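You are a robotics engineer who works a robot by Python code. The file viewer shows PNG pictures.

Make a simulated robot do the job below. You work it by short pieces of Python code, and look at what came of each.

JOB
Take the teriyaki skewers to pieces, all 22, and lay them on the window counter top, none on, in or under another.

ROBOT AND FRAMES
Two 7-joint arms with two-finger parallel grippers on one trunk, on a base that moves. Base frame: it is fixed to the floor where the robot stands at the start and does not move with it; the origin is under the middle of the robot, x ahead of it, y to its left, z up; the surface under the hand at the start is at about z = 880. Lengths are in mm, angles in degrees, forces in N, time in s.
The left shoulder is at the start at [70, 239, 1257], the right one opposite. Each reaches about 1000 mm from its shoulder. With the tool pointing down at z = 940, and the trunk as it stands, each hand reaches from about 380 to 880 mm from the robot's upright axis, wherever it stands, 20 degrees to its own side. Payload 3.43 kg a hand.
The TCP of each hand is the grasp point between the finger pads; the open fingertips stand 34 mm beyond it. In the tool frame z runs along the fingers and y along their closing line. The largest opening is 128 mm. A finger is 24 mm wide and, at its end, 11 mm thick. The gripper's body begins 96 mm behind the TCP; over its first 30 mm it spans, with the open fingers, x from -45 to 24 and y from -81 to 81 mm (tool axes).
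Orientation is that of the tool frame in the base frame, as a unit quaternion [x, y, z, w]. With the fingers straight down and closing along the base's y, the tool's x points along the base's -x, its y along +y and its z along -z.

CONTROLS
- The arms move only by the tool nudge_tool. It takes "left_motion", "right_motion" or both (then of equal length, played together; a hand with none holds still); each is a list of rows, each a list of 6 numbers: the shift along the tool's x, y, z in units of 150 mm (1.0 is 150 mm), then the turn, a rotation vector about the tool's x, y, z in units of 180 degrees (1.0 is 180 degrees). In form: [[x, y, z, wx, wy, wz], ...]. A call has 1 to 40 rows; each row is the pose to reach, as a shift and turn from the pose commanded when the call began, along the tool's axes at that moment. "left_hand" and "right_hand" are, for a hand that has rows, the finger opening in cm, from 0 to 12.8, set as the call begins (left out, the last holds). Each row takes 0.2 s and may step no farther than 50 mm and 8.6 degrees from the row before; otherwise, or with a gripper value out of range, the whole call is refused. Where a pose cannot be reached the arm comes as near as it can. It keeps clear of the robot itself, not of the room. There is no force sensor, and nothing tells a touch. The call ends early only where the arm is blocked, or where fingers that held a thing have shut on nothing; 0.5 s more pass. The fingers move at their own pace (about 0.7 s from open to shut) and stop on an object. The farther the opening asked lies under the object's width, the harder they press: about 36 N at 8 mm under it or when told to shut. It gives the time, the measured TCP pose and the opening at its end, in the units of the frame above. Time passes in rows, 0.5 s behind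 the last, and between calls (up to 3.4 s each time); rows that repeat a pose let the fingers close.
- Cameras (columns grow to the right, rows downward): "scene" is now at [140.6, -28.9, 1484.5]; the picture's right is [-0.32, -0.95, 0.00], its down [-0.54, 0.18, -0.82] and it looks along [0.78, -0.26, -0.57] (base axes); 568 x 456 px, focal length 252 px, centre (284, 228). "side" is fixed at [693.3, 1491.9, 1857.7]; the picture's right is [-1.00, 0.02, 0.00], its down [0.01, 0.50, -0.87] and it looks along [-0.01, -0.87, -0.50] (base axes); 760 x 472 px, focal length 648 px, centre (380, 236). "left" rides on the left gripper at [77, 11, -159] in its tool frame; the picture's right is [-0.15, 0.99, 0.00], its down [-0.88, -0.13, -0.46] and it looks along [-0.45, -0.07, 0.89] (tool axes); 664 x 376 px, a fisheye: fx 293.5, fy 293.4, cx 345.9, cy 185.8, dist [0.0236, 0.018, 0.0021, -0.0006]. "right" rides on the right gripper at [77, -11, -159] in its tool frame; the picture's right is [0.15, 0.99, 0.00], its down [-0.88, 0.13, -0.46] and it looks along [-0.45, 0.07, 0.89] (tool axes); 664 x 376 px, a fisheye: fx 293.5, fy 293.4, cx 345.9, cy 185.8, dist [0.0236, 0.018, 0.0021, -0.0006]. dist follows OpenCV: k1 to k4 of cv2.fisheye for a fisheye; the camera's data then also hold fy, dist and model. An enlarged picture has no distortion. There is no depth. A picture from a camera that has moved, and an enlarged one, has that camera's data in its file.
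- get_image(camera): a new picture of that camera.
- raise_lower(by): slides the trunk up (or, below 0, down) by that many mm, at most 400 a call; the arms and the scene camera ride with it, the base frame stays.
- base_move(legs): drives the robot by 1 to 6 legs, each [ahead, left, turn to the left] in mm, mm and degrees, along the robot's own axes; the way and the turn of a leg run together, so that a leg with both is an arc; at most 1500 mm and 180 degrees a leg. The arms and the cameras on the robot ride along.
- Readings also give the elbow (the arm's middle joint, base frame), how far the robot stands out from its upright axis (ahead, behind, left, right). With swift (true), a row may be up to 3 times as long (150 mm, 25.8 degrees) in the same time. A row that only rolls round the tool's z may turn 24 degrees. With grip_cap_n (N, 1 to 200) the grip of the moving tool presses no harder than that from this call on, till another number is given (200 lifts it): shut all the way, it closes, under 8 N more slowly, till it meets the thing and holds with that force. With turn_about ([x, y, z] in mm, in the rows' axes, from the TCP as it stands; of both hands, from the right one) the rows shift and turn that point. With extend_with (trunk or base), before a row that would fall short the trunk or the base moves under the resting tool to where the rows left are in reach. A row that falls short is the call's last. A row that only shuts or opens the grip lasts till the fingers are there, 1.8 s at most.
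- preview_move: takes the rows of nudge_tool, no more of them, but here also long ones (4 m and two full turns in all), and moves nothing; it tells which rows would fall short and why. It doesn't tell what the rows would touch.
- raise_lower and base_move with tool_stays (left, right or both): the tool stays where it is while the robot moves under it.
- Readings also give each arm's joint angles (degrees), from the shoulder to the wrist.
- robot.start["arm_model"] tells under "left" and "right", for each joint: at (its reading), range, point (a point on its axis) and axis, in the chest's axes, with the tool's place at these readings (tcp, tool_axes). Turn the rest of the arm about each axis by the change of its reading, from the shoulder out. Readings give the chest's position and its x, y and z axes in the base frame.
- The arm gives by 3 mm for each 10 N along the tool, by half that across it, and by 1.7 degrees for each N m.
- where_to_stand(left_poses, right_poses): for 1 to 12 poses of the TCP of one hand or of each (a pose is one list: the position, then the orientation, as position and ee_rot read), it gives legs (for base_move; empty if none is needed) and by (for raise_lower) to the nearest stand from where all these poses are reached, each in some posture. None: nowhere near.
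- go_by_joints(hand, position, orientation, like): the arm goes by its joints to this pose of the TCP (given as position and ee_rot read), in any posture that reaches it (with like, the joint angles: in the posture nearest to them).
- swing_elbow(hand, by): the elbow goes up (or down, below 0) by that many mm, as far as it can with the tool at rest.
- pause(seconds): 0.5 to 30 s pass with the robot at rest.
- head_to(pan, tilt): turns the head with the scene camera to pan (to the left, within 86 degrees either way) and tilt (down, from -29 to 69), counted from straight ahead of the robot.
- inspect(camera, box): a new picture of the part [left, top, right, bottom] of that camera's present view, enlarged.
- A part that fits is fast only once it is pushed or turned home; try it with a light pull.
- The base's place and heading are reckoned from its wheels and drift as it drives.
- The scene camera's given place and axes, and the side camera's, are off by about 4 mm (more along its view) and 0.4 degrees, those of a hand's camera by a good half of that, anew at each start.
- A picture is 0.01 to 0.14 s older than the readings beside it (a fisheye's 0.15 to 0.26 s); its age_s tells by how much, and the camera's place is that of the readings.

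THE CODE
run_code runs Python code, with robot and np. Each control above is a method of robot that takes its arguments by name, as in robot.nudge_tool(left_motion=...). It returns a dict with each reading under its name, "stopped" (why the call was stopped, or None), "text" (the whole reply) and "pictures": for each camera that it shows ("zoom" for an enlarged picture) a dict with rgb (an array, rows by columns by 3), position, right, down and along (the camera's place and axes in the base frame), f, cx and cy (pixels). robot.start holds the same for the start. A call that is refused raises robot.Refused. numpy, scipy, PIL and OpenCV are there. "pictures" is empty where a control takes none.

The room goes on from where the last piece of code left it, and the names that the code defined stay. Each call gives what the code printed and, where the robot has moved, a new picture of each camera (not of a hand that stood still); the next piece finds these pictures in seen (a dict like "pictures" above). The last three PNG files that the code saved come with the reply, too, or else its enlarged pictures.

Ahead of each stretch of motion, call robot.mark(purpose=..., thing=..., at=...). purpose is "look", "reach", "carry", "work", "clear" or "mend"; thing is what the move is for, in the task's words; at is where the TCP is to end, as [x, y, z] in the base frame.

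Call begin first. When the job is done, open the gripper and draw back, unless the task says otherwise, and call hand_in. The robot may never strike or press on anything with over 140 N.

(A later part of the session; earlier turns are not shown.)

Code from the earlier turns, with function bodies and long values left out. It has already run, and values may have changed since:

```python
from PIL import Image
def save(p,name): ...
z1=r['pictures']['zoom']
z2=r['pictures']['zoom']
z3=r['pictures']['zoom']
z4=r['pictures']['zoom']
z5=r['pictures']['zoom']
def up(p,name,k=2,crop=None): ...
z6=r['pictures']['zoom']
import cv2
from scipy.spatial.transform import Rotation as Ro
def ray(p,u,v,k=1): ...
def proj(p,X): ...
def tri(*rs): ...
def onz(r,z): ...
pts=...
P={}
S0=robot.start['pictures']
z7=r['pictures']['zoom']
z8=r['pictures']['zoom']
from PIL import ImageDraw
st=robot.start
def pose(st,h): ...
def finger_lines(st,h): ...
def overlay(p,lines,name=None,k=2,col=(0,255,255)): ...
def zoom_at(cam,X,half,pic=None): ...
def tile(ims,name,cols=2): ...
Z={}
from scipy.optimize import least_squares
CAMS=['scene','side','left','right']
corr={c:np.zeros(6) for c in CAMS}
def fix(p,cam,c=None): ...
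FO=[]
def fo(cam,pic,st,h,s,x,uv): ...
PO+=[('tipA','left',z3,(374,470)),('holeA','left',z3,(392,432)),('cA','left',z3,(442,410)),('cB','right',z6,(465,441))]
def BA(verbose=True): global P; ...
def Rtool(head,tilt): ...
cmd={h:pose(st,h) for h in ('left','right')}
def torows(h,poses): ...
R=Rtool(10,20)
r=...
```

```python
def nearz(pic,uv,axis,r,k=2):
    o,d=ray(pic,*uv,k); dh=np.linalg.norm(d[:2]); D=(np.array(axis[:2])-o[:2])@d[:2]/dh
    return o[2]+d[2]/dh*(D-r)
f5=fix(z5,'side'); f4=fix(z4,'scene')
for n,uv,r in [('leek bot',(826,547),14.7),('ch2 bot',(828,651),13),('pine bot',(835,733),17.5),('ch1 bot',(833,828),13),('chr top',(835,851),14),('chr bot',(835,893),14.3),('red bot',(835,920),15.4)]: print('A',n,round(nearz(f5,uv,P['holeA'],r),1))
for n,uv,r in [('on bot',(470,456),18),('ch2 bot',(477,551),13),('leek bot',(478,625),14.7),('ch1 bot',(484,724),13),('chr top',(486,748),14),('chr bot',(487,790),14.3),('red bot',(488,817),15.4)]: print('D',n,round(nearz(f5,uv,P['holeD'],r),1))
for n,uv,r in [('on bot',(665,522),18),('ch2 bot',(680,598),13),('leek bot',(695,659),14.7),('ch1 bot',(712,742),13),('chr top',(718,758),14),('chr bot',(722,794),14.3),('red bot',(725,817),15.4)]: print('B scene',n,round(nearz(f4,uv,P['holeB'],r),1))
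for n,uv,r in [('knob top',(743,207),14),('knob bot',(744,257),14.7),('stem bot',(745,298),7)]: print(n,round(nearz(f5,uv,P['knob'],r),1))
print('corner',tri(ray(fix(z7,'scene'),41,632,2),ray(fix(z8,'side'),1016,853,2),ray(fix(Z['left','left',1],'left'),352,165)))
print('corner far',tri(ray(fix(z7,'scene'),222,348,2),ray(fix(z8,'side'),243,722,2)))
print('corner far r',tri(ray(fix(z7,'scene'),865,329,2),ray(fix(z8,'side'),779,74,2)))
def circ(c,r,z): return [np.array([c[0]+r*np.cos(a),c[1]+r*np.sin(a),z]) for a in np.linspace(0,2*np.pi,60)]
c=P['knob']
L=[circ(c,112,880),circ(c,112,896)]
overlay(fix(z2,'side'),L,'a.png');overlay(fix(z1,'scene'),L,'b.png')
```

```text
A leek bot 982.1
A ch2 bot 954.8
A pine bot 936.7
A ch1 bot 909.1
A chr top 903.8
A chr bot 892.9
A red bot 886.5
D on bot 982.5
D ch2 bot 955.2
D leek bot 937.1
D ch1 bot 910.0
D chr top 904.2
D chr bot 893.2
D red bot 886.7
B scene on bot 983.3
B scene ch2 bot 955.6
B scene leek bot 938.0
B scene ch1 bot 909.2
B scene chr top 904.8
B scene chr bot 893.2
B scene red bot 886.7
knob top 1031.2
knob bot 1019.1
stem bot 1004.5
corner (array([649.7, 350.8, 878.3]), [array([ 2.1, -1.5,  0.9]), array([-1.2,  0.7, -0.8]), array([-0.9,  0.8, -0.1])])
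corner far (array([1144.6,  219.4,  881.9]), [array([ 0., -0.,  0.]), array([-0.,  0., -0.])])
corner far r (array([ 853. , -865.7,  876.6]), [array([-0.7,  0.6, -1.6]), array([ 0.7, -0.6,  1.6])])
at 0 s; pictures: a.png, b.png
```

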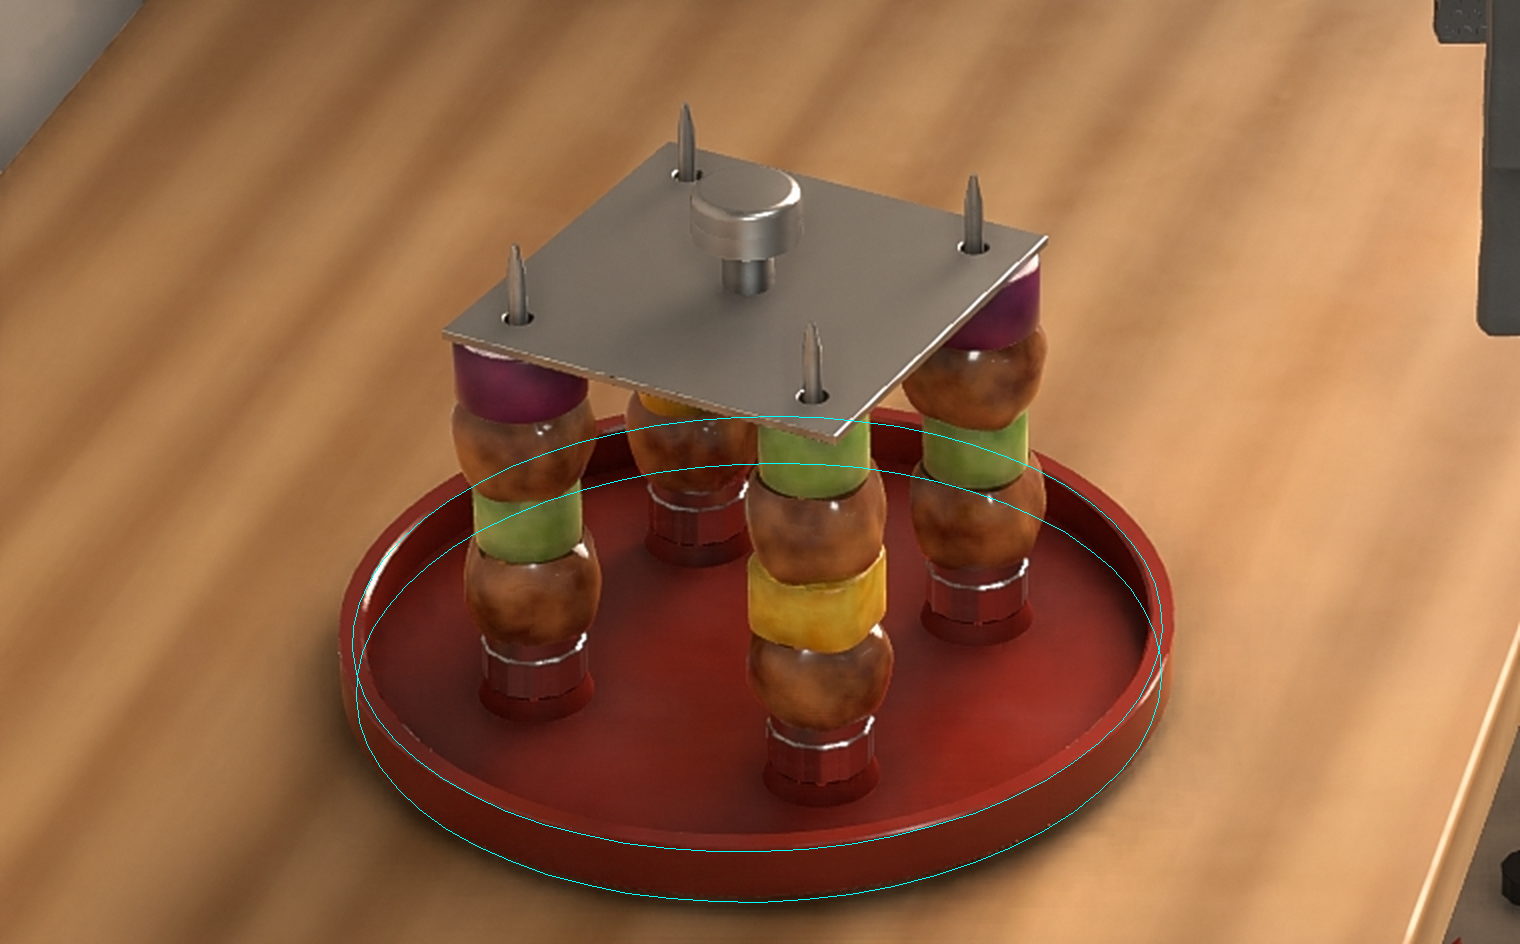

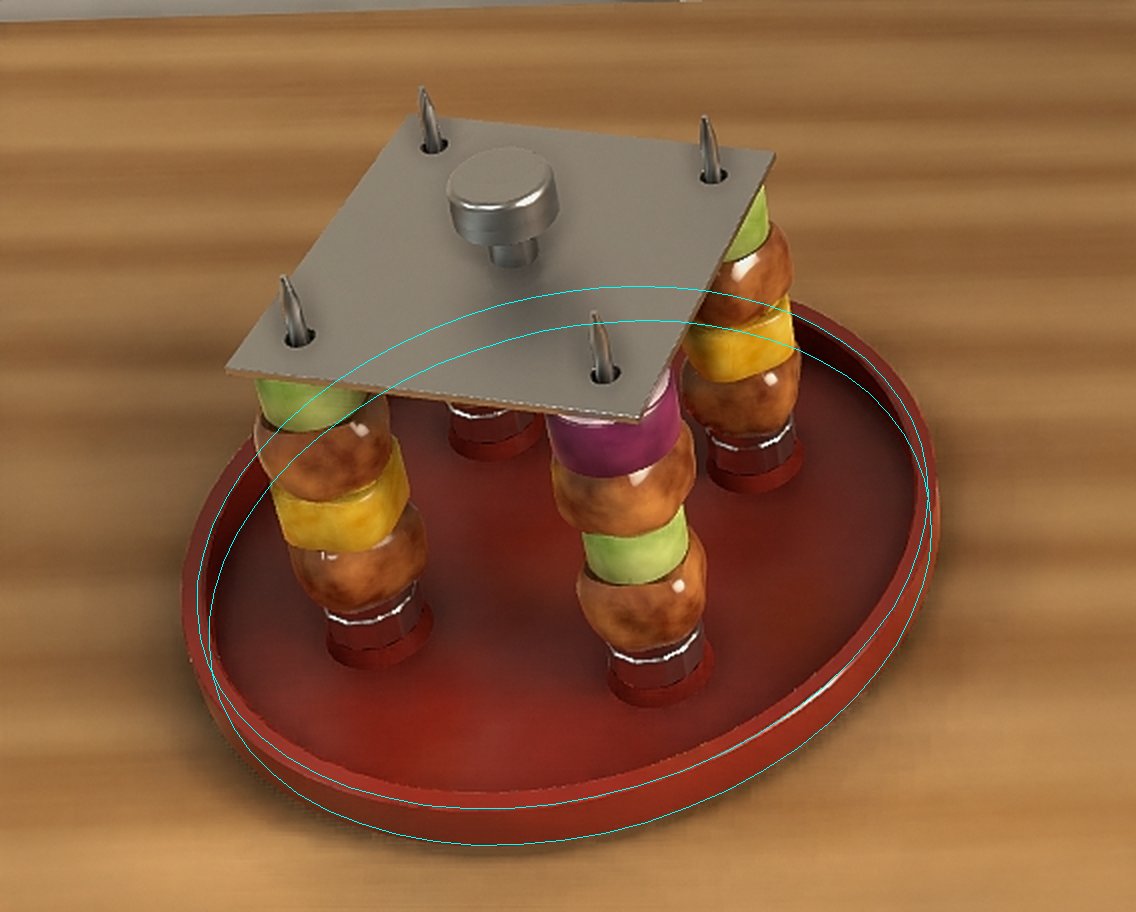

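```python
from scipy.spatial.transform import Slerp
cmd={'left':(np.array(st['left_position']),Rtool(0,0)),'right':(np.array(st['right_position']),Rtool(0,0))}
def plan(start,wps,acc=14.,v0=8.,v1=5.):
    """wps: (pos,R,vmax of the segment in mm/row,corner radius at its end)"""
    ps=[start[0]]+[np.array(w[0],float) for w in wps]; Rs=[start[1]]+[w[1] for w in wps]; n=len(wps)
    Ls=[np.linalg.norm(ps[i+1]-ps[i])+1e-9 for i in range(n)]
    def at(t): i=min(int(t),n-1); return ps[i]+(ps[i+1]-ps[i])*(t-i)
    D=[];t0=0
    for i in range(n):
        rad=wps[i][3] if i<n-1 else 0
        ra,rb=(rad if isinstance(rad,tuple) else (rad,rad))
        t1=max(t0,i+1-ra/Ls[i])
        for t in np.linspace(t0,t1,80): D.append((at(t),t,wps[i][2]))
        if i<n-1:
            t2=i+1+min(rb/Ls[i+1],1. if (i+1==n-1 or not wps[i+1][3]) else .5)
            if ra>0:
                a,b,c=at(t1),ps[i+1],at(t2)
                for s in np.linspace(0,1,60): D.append(((1-s)**2*a+2*s*(1-s)*b+s*s*c,(1-s)**2*t1+2*s*(1-s)*(i+1)+s*s*t2,min(max(wps[i][2],wps[i+1][2]),max(12,1.2*np.sqrt(acc*(ra+rb)/2)))))
                t0=t2
            else: t0=i+1
    X=np.array([d[0] for d in D]);T=np.clip([d[1] for d in D],0,n);V=np.array([d[2] for d in D],float)
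    sl=Slerp(np.arange(n+1),Ro.from_matrix(np.array(Rs))); RR=sl(T)
    da=np.degrees((RR[:-1].inv()*RR[1:]).magnitude())
    ds=np.maximum(np.linalg.norm(np.diff(X,axis=0),axis=1),da*46/7.8)+1e-9
    V[0]=min(V[0],v0);V[-1]=min(V[-1],v1)
    for i in range(len(ds)): V[i+1]=min(V[i+1],np.sqrt(V[i]**2+2*acc*ds[i]))
    for i in range(len(ds)-1,-1,-1): V[i]=min(V[i],np.sqrt(V[i+1]**2+2*acc*.7*ds[i]))
    tt=np.r_[0,np.cumsum(ds/((V[1:]+V[:-1])/2))]; N=max(1,int(np.ceil(tt[-1])))
    q=np.linspace(0,tt[-1],N+1)[1:]
    return [(np.array([np.interp(x,tt,X[:,j]) for j in range(3)]),sl(min(n,np.interp(x,tt,T))).as_matrix()) for x in q]
LOG=[]
def send(h,poses,gap=None,**kw):
    global st
    a={h+'_motion':torows(h,poses)}
    if gap is not None: a[h+'_hand']=gap/10
    r=robot.nudge_tool(**a,**kw); st=r; cmd[h]=poses[-1]
    p,R=pose(r,h); e=p-poses[-1][0]; er=np.degrees(Ro.from_matrix(R@poses[-1][1].T).as_rotvec())
    LOG.append((h,e,er))
    print(h,len(poses),'rows t',r['clock'],'p',p,'err',e,np.round(er,2).tolist(),'gap',r[h+'_finger_gap'],'elbow',r[h+'_elbow'],'stop',r['stopped'])
    if r['stopped'] or np.linalg.norm(e)>5: print(r['text']); raise RuntimeError('stopped')
    return r
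def go(h,wps,gap=None,pk={},**kw): return send(h,plan(cmd[h],wps,**pk),gap,**kw)
def mark(purpose,thing,at): robot.mark(purpose=purpose,thing=thing,at=[round(float(v),1) for v in at])
UP=np.array([0,0,1.])
Rk=Rtool(10,20); G=np.array([*P['knob'][:2],1025.4]); Tk=G-22*Rk[:,2]
mark('reach','top plate of the teriyaki skewers',Tk)
r=go('right',[(Tk+UP*95,Rk,45,(120,50)),(Tk+UP*38,Rk,25,0)],gap=56)
print(r['text'])
def look(h,X,name='a.png',lines=[],hh=70):
    zs={c:zoom_at(c,X,k) for c,k in ((h,hh),('scene',38),('side',40))}
    for c,n in zip(zs,'abc'): overlay(fix(zs[c],c),finger_lines(st,h)+lines,n+'.png',k=2 if c!=h else 1.6)
    return zs
def cross(X,s=1.5): return [[X-np.eye(3)[i]*s,X+np.eye(3)[i]*s] for i in range(3)]
st1=st; Y1=look('right',G,lines=sum([cross(P[k]) for k in P],[]),hh=120)
```

```text
right 13 rows t 3.8 p [ 746.6  -17.  1084.5] err [-1.1  1.4  0.4] [-0.13, 0.21, -0.11] gap 56.1 elbow [491.0, -323.9, 1289.4] stop None
clock: 3.8
left_position: [573.3, 206.5, 1190.3]
left_ee_rot: [-0.001, 1.0, 0.0, -0.001]
left_finger_gap: 127.8
left_joint angles: [100.0, 39.6, -76.8, 104.0, -77.4, 106.9, -112.8]
left_elbow: [412.6, 488.8, 1323.5]
right_position: [746.6, -17.0, 1084.5]
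right_ee_rot: [-0.085, 0.981, 0.014, 0.171]
right_finger_gap: 56.1
right_joint angles: [94.8, 15.6, -89.3, 80.6, -102.4, 81.2, -124.1]
right_elbow: [491.0, -323.9, 1289.4]
right joints allow a turn about the tool's z of: [320.0, -40.0]
trunk travel left (down, up): [-737.0, 203.0]
robot x, y, heading: [-1.2, -1.0, 0.1]
stands out: [775.0, 299.0, 566.0, 393.0]
chest position: [6.7, -0.2, 1256.7]
chest axes: [[1.0, 0.0, -0.0048], [0.0, 1.0, -0.0008], [0.0048, 0.0008, 1.0]]
head pan, tilt: [-18.6, 34.5]
at 4 s; pictures: scene, right, side, a.png, b.png, c.png
```

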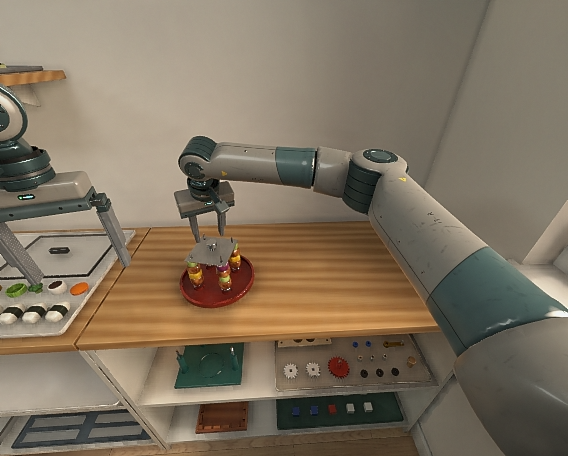

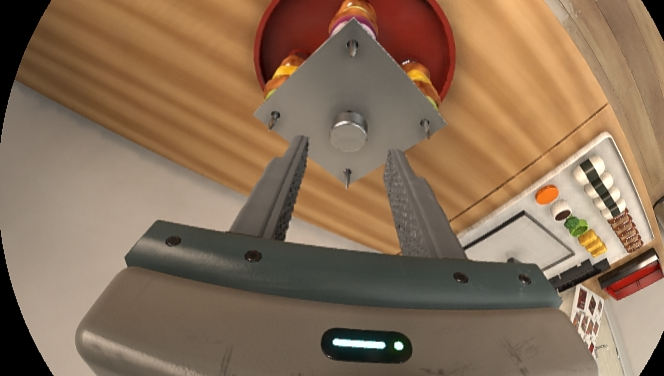

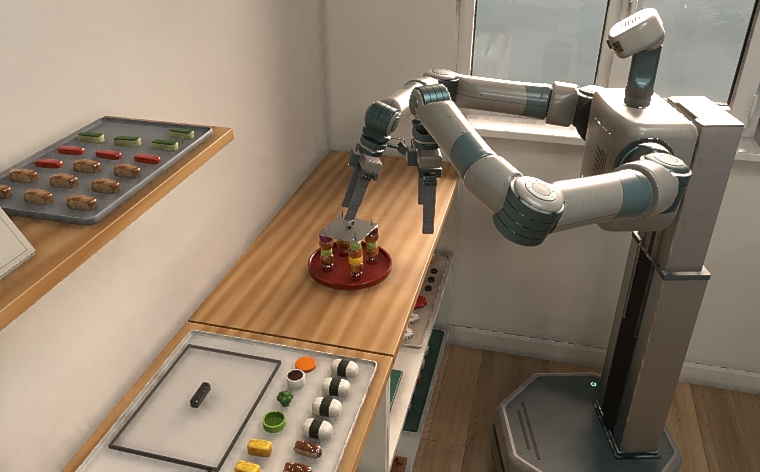

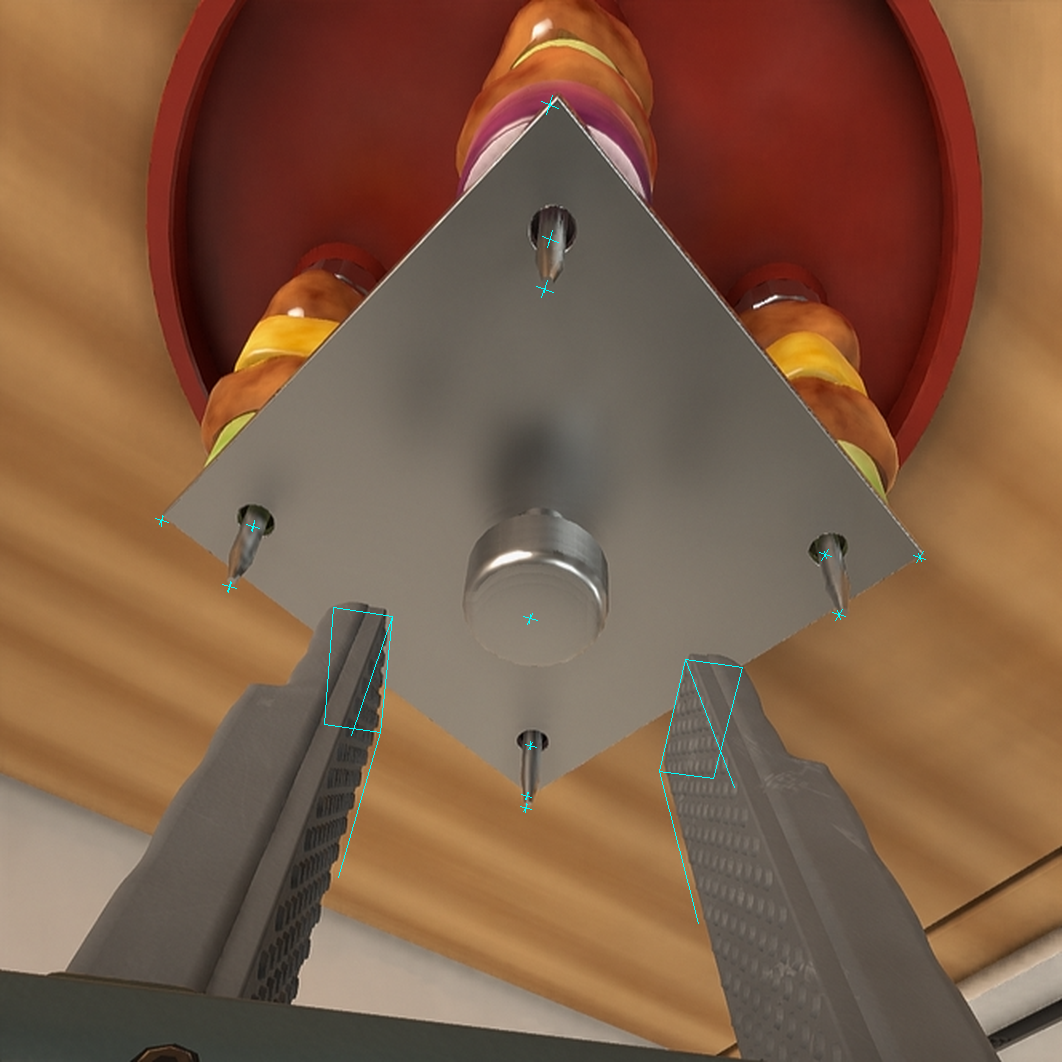

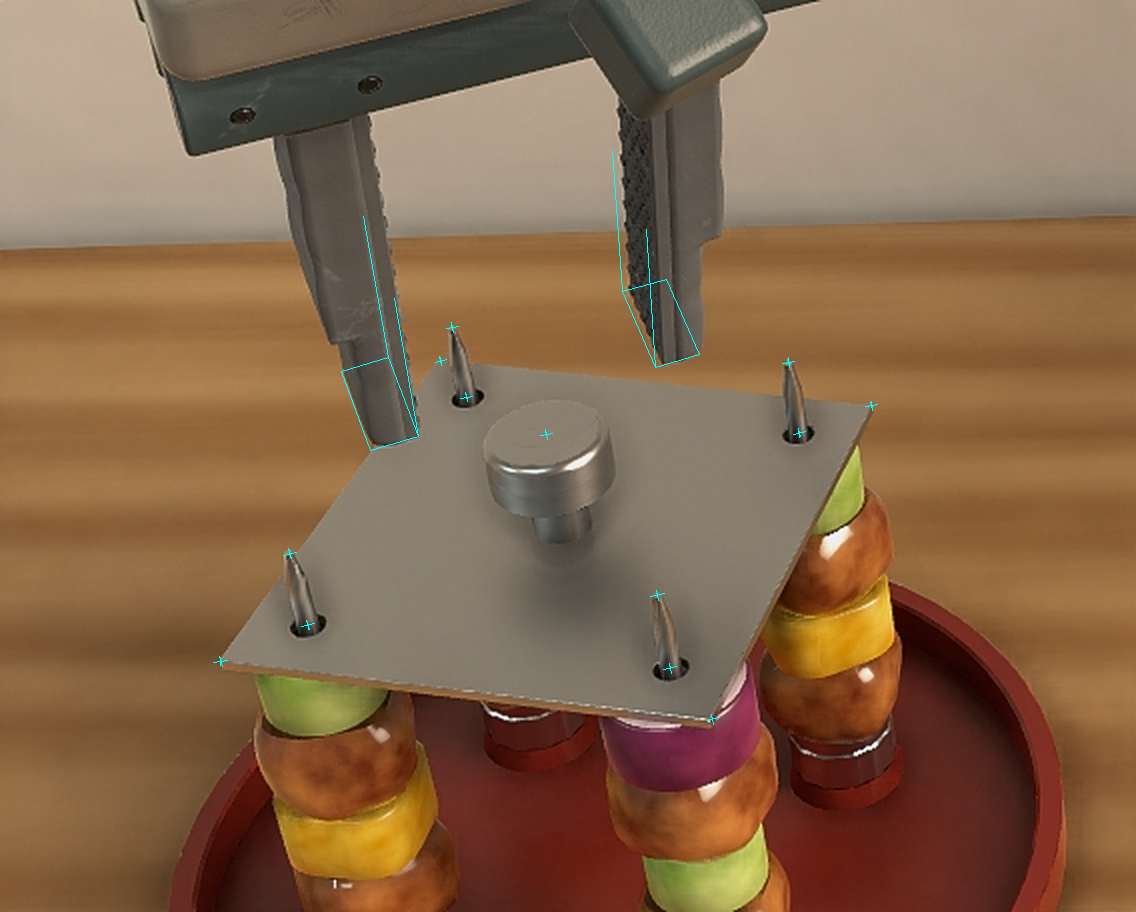

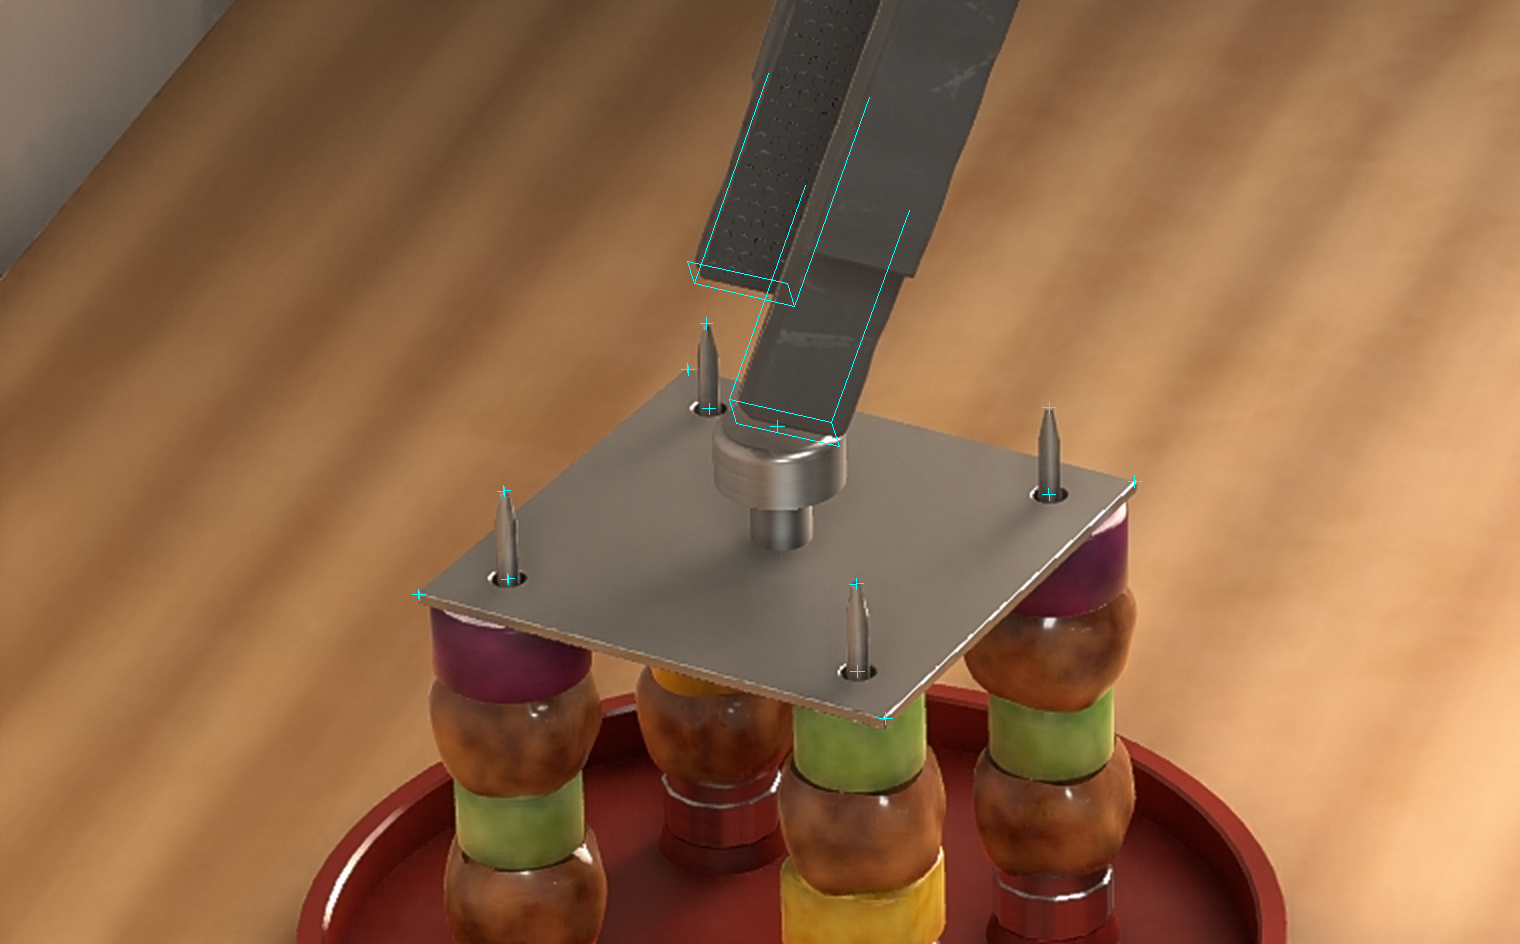

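```python
for n,uv in {'cB':(557,96),'holeB':(553,230),'tipB':(548,286),'cC':(164,515),'holeC':(256,520),'tipC':(232,583),'cA':(923,552),'holeA':(828,549),'tipA':(842,611),'holeD':(533,741),'tipD':(528,802),'knob':(535,612)}.items(): PO.append((n,'right',Y1['right'],np.array(uv)/1.6))
fo('right',Y1['right'],st1,'right',-1,12,np.array((387,610))/1.6);fo('right',Y1['right'],st1,'right',1,12,np.array((689,654))/1.6);fo('right',Y1['right'],st1,'right',1,-12,np.array((663,769))/1.6)
fo('scene',Y1['scene'],st1,'right',1,12,np.array((417,436))/2);fo('scene',Y1['scene'],st1,'right',-1,12,np.array((662,364))/2)
fo('side',Y1['side'],st1,'right',-1,-12,np.array((693,262))/2)
BA()
ctr=np.mean([P['hole'+k] for k in 'ABCD'],axis=0); print(ctr)
def resync(h,a=.7):
    p,R=pose(st,h); cmd[h]=(cmd[h][0]+a*(p-cmd[h][0]),cmd[h][1])
resync('right',.8)
G=np.array([*ctr[:2],P['knob'][2]-7]); Tk=G-22*Rk[:,2]
go('right',[(Tk,Rk,20,0)])
send('right',[cmd['right']],gap=0,grip_cap_n=25)
Y=look('right',G,lines=sum([cross(P[k]) for k in P],[]),hh=120)
```

```text
scene [2.92, -1.77, 3.96, -0.27, 0.05, 0.09]
side [1.4, -1.15, 1.4, -0.23, -0.12, -0.26]
left [-2.7, -0.56, 5.6, 0.19, 0.19, -0.06]
right [-1.15, -0.59, -3.3, 0.21, 0.21, -0.2]
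gap [1.8 1.2]
cA [ 730.1   64.3 1002.8] [0.4 0.3 0.5]
cB [ 674.6  -41.1 1002.4] [0.4 0.3 0.6]
cC [ 779.5  -96.7 1002. ] [0.6 0.4 0.6]
cD [ 835.4    7.9 1001.6] [0.6 0.5 0.6]
holeA [ 736.6   44.6 1002.9] [0.4 0.3 0.5]
holeB [ 694.3  -34.5 1002.7] [0.5 0.4 0.6]
holeC [ 773.7  -77.  1002.2] [0.5 0.4 0.6]
holeD [ 815.8    2.5 1002.5] [0.6 0.4 0.6]
knob [ 755.2  -16.3 1030.7] [0.5 0.4 0.5]
tipA [ 736.5   44.3 1025. ] [0.4 0.3 0.5]
tipB [ 694.6  -34.5 1025.3] [0.5 0.4 0.6]
tipC [ 773.9  -76.9 1024.8] [0.6 0.4 0.6]
tipD [ 815.8    2.2 1024.9] [0.6 0.4 0.6]
finger res [[-0.2, -0.3], [-0.2, 0.5], [-0.1, -0.2], [-0.2, 0.2], [-0.4, -0.6], [-0.6, -0.3], [0.2, -0.5], [0.2, -0.1], [-0.2, 0.6], [0.6, -0.6], [-0.2, -0.2], [-0.5, -0.2], [0.6, -0.3], [0.4, 0.5], [0.5, -0.3], [0.2, 0.6], [0.1, 0.7], [-0.0, 0.3], [-0.0, -0.8], [-0.8, -0.6], [0.6, 2.3]]
pt res []
[ 755.1  -16.1 1002.6]
right 3 rows t 4.9 p [ 746.8  -18.7 1047.7] err [-0.9 -1.3  3.4] [-0.13, 0.21, -0.11] gap 56.1 elbow [488.6, -322.0, 1270.7] stop None
right 1 rows t 6.2 p [ 746.6  -19.1 1047.8] err [-1.1 -1.7  3.5] [-0.26, 0.2, -0.02] gap 29.2 elbow [488.6, -322.0, 1270.7] stop None
at 6 s; pictures: scene, right, side, a.png, b.png, c.png
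```

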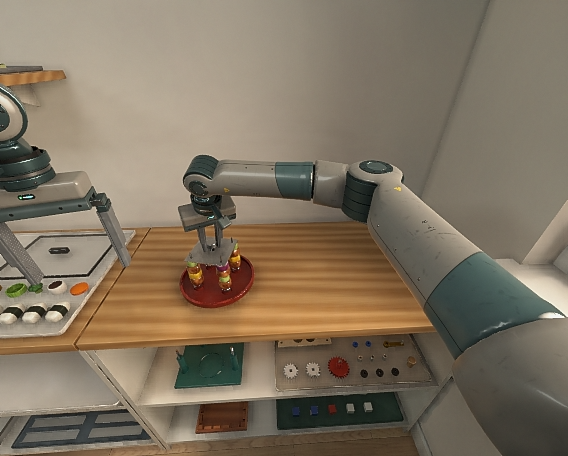

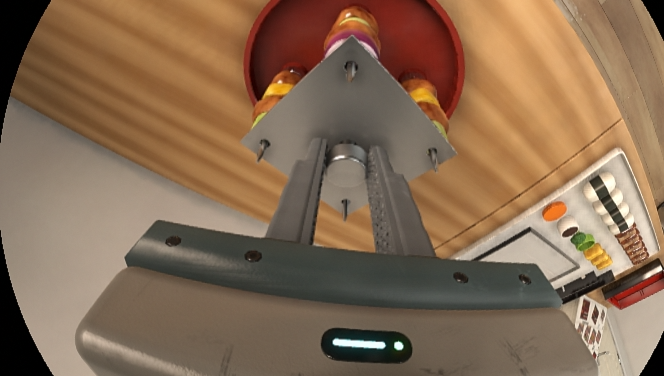

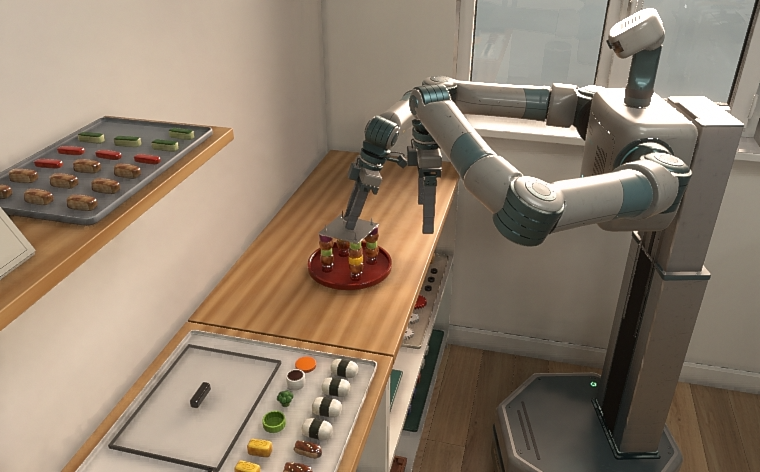

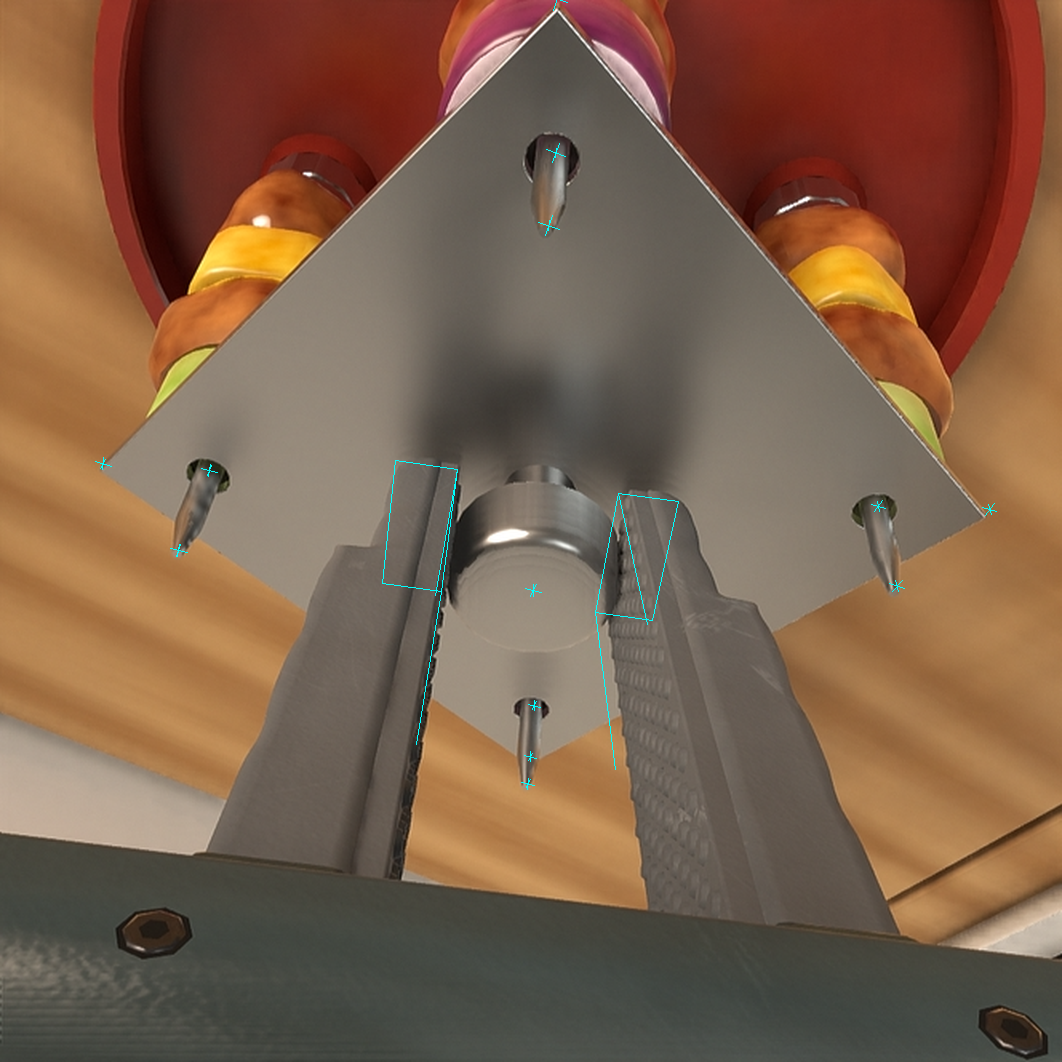

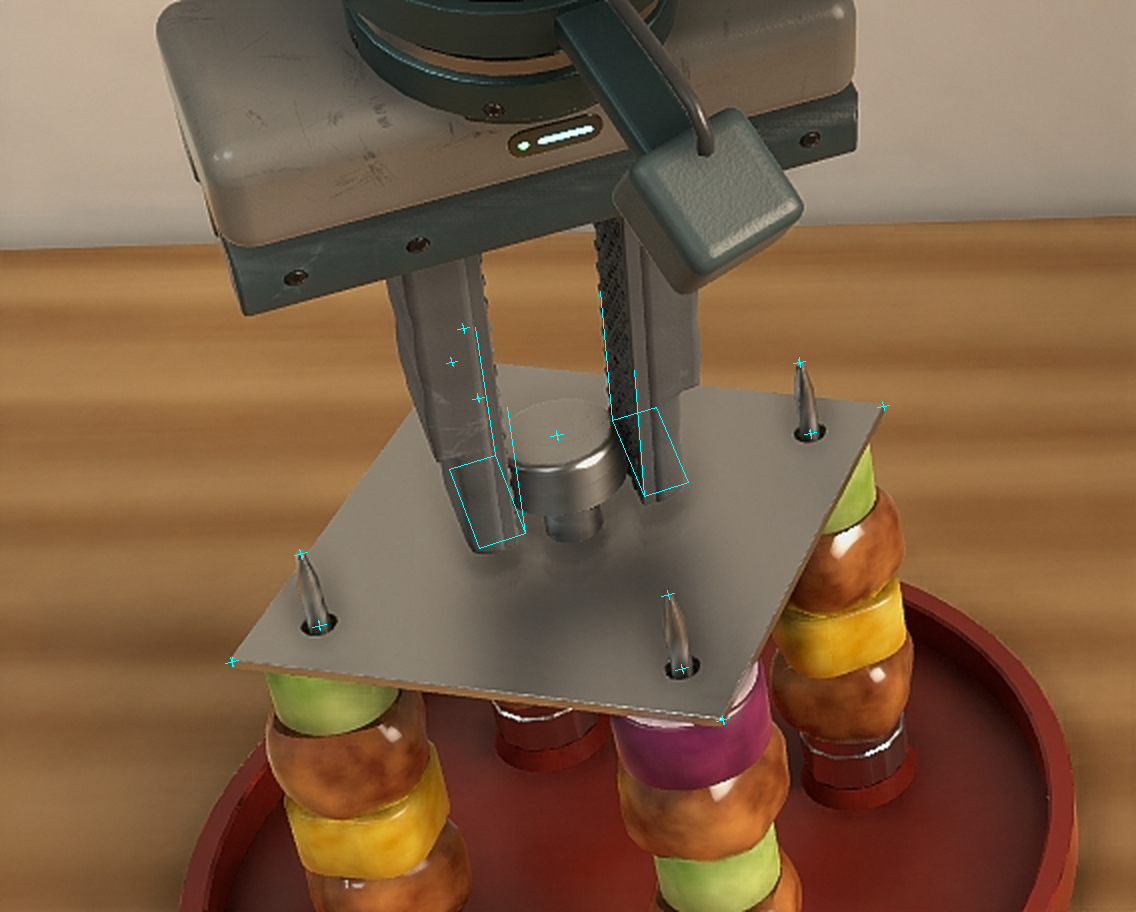

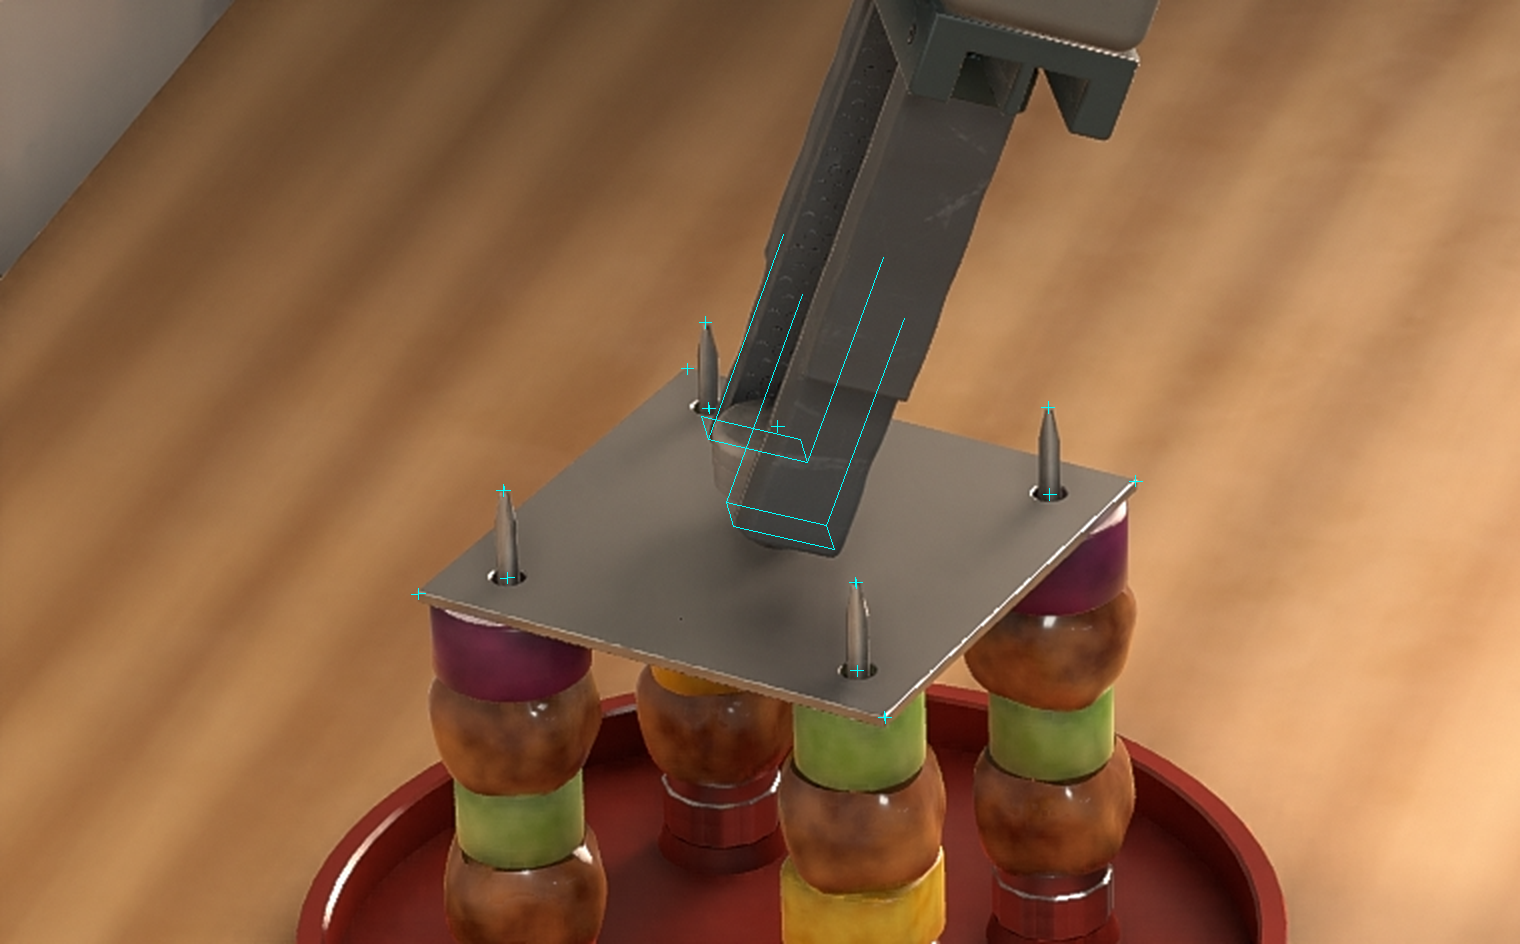

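```python
PL=np.array([745.,-400.])
Rp=Rtool(-12,20)
mark('carry','top plate of the teriyaki skewers',np.array([*PL,903])-22*Rp[:,2])
go('right',[(Tk+UP*42,Rk,12,0)],pk=dict(v0=5,v1=10))
Y=look('right',G,lines=sum([cross(P['tip'+k]) for k in 'ABCD'],[]),hh=140)
```

```text
right 4 rows t 7.5 p [ 747.3  -19.5 1086.8] err [-0.4 -2.1  0.5] [0.01, -0.11, -0.1] gap 29.2 elbow [488.4, -328.8, 1294.4] stop None
at 7 s; pictures: scene, right, side, a.png, b.png, c.png
```

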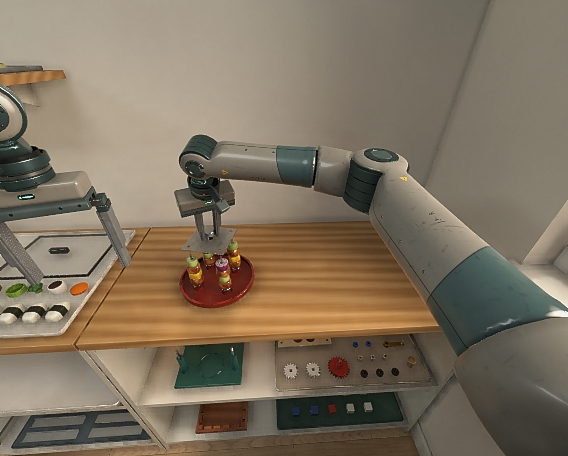

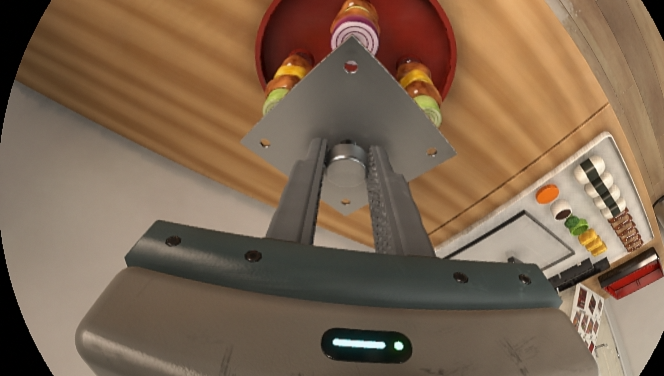

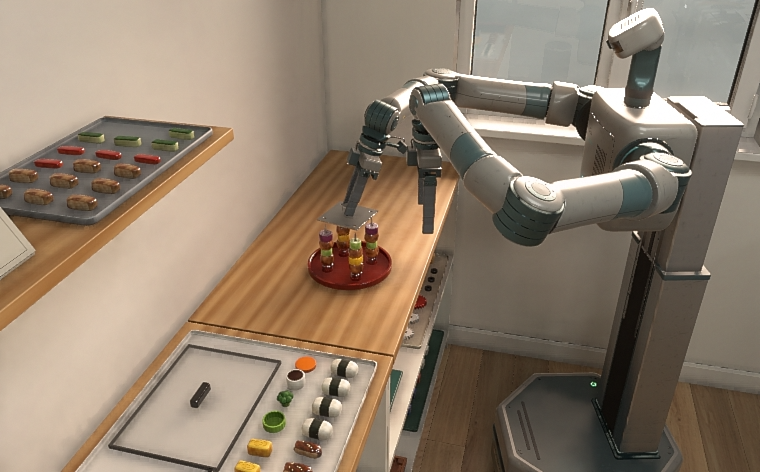

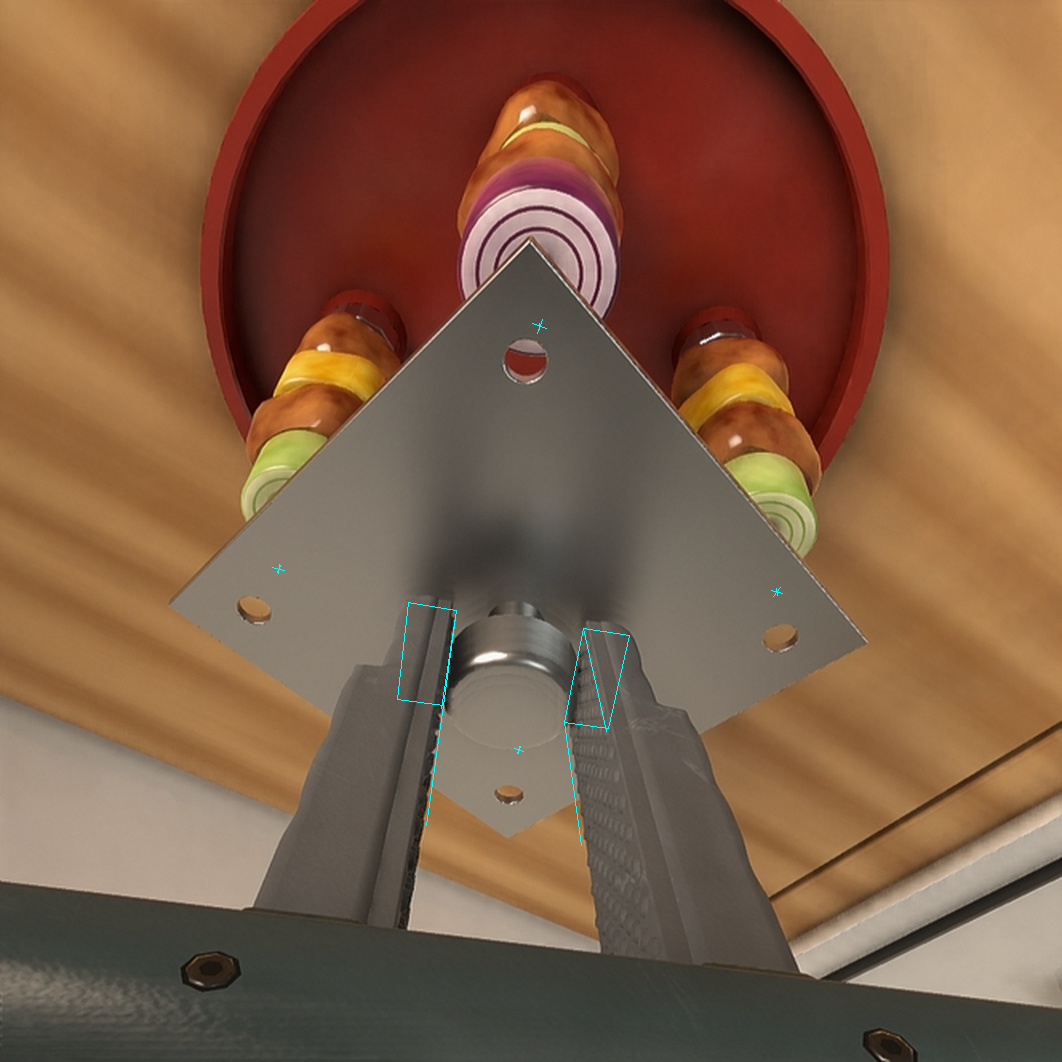

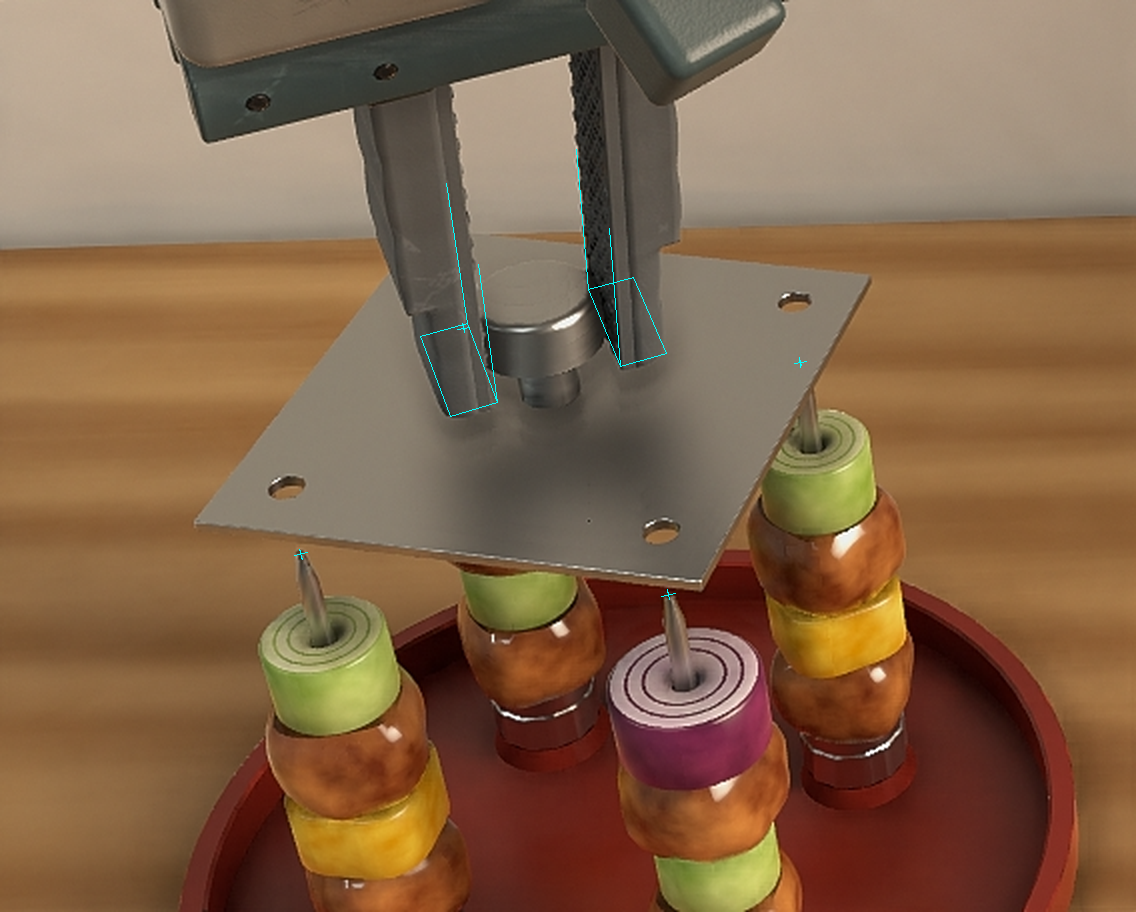

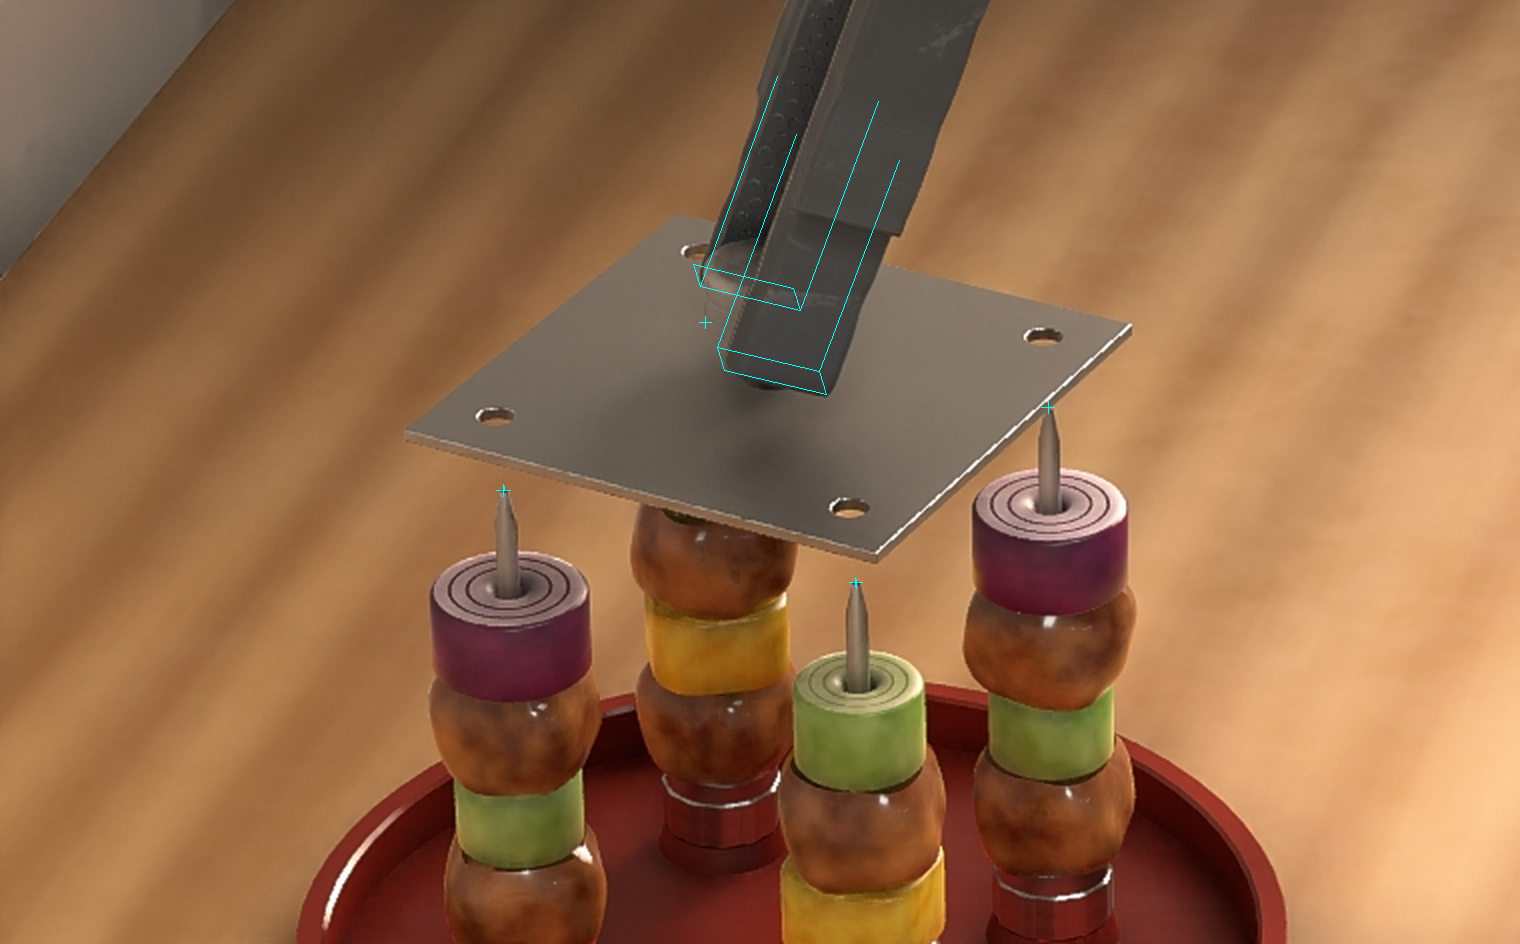

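```python
cmd['right']=(cmd['right'][0]+np.array([-.15,-1.0,.9]),cmd['right'][1])
PL=np.array([750.,-410.]); Rp=Rtool(-3,20)
Tp=np.array([*PL,0])-22*Rp[:,2]; Tp[2]=924.3
mark('carry','top plate of the teriyaki skewers',Tp)
p0=cmd['right'][0]
go('right',[(np.array([746,-185,p0[2]+3]),Rtool(4,20),45,30),(Tp+UP*60,Rp,45,(70,35)),(Tp,Rp,18,0)],pk=dict(v1=3))
Y=look('right',Tp-UP*25,hh=140)
```

```text
right 17 rows t 11.3 p [ 741.8 -411.   925.2] err [-0.7 -1.4  0.9] [-0.16, 0.08, -0.05] gap 29.2 elbow [358.8, -550.7, 1209.6] stop None
at 11 s; pictures: scene, right, side, a.png, b.png, c.png
```

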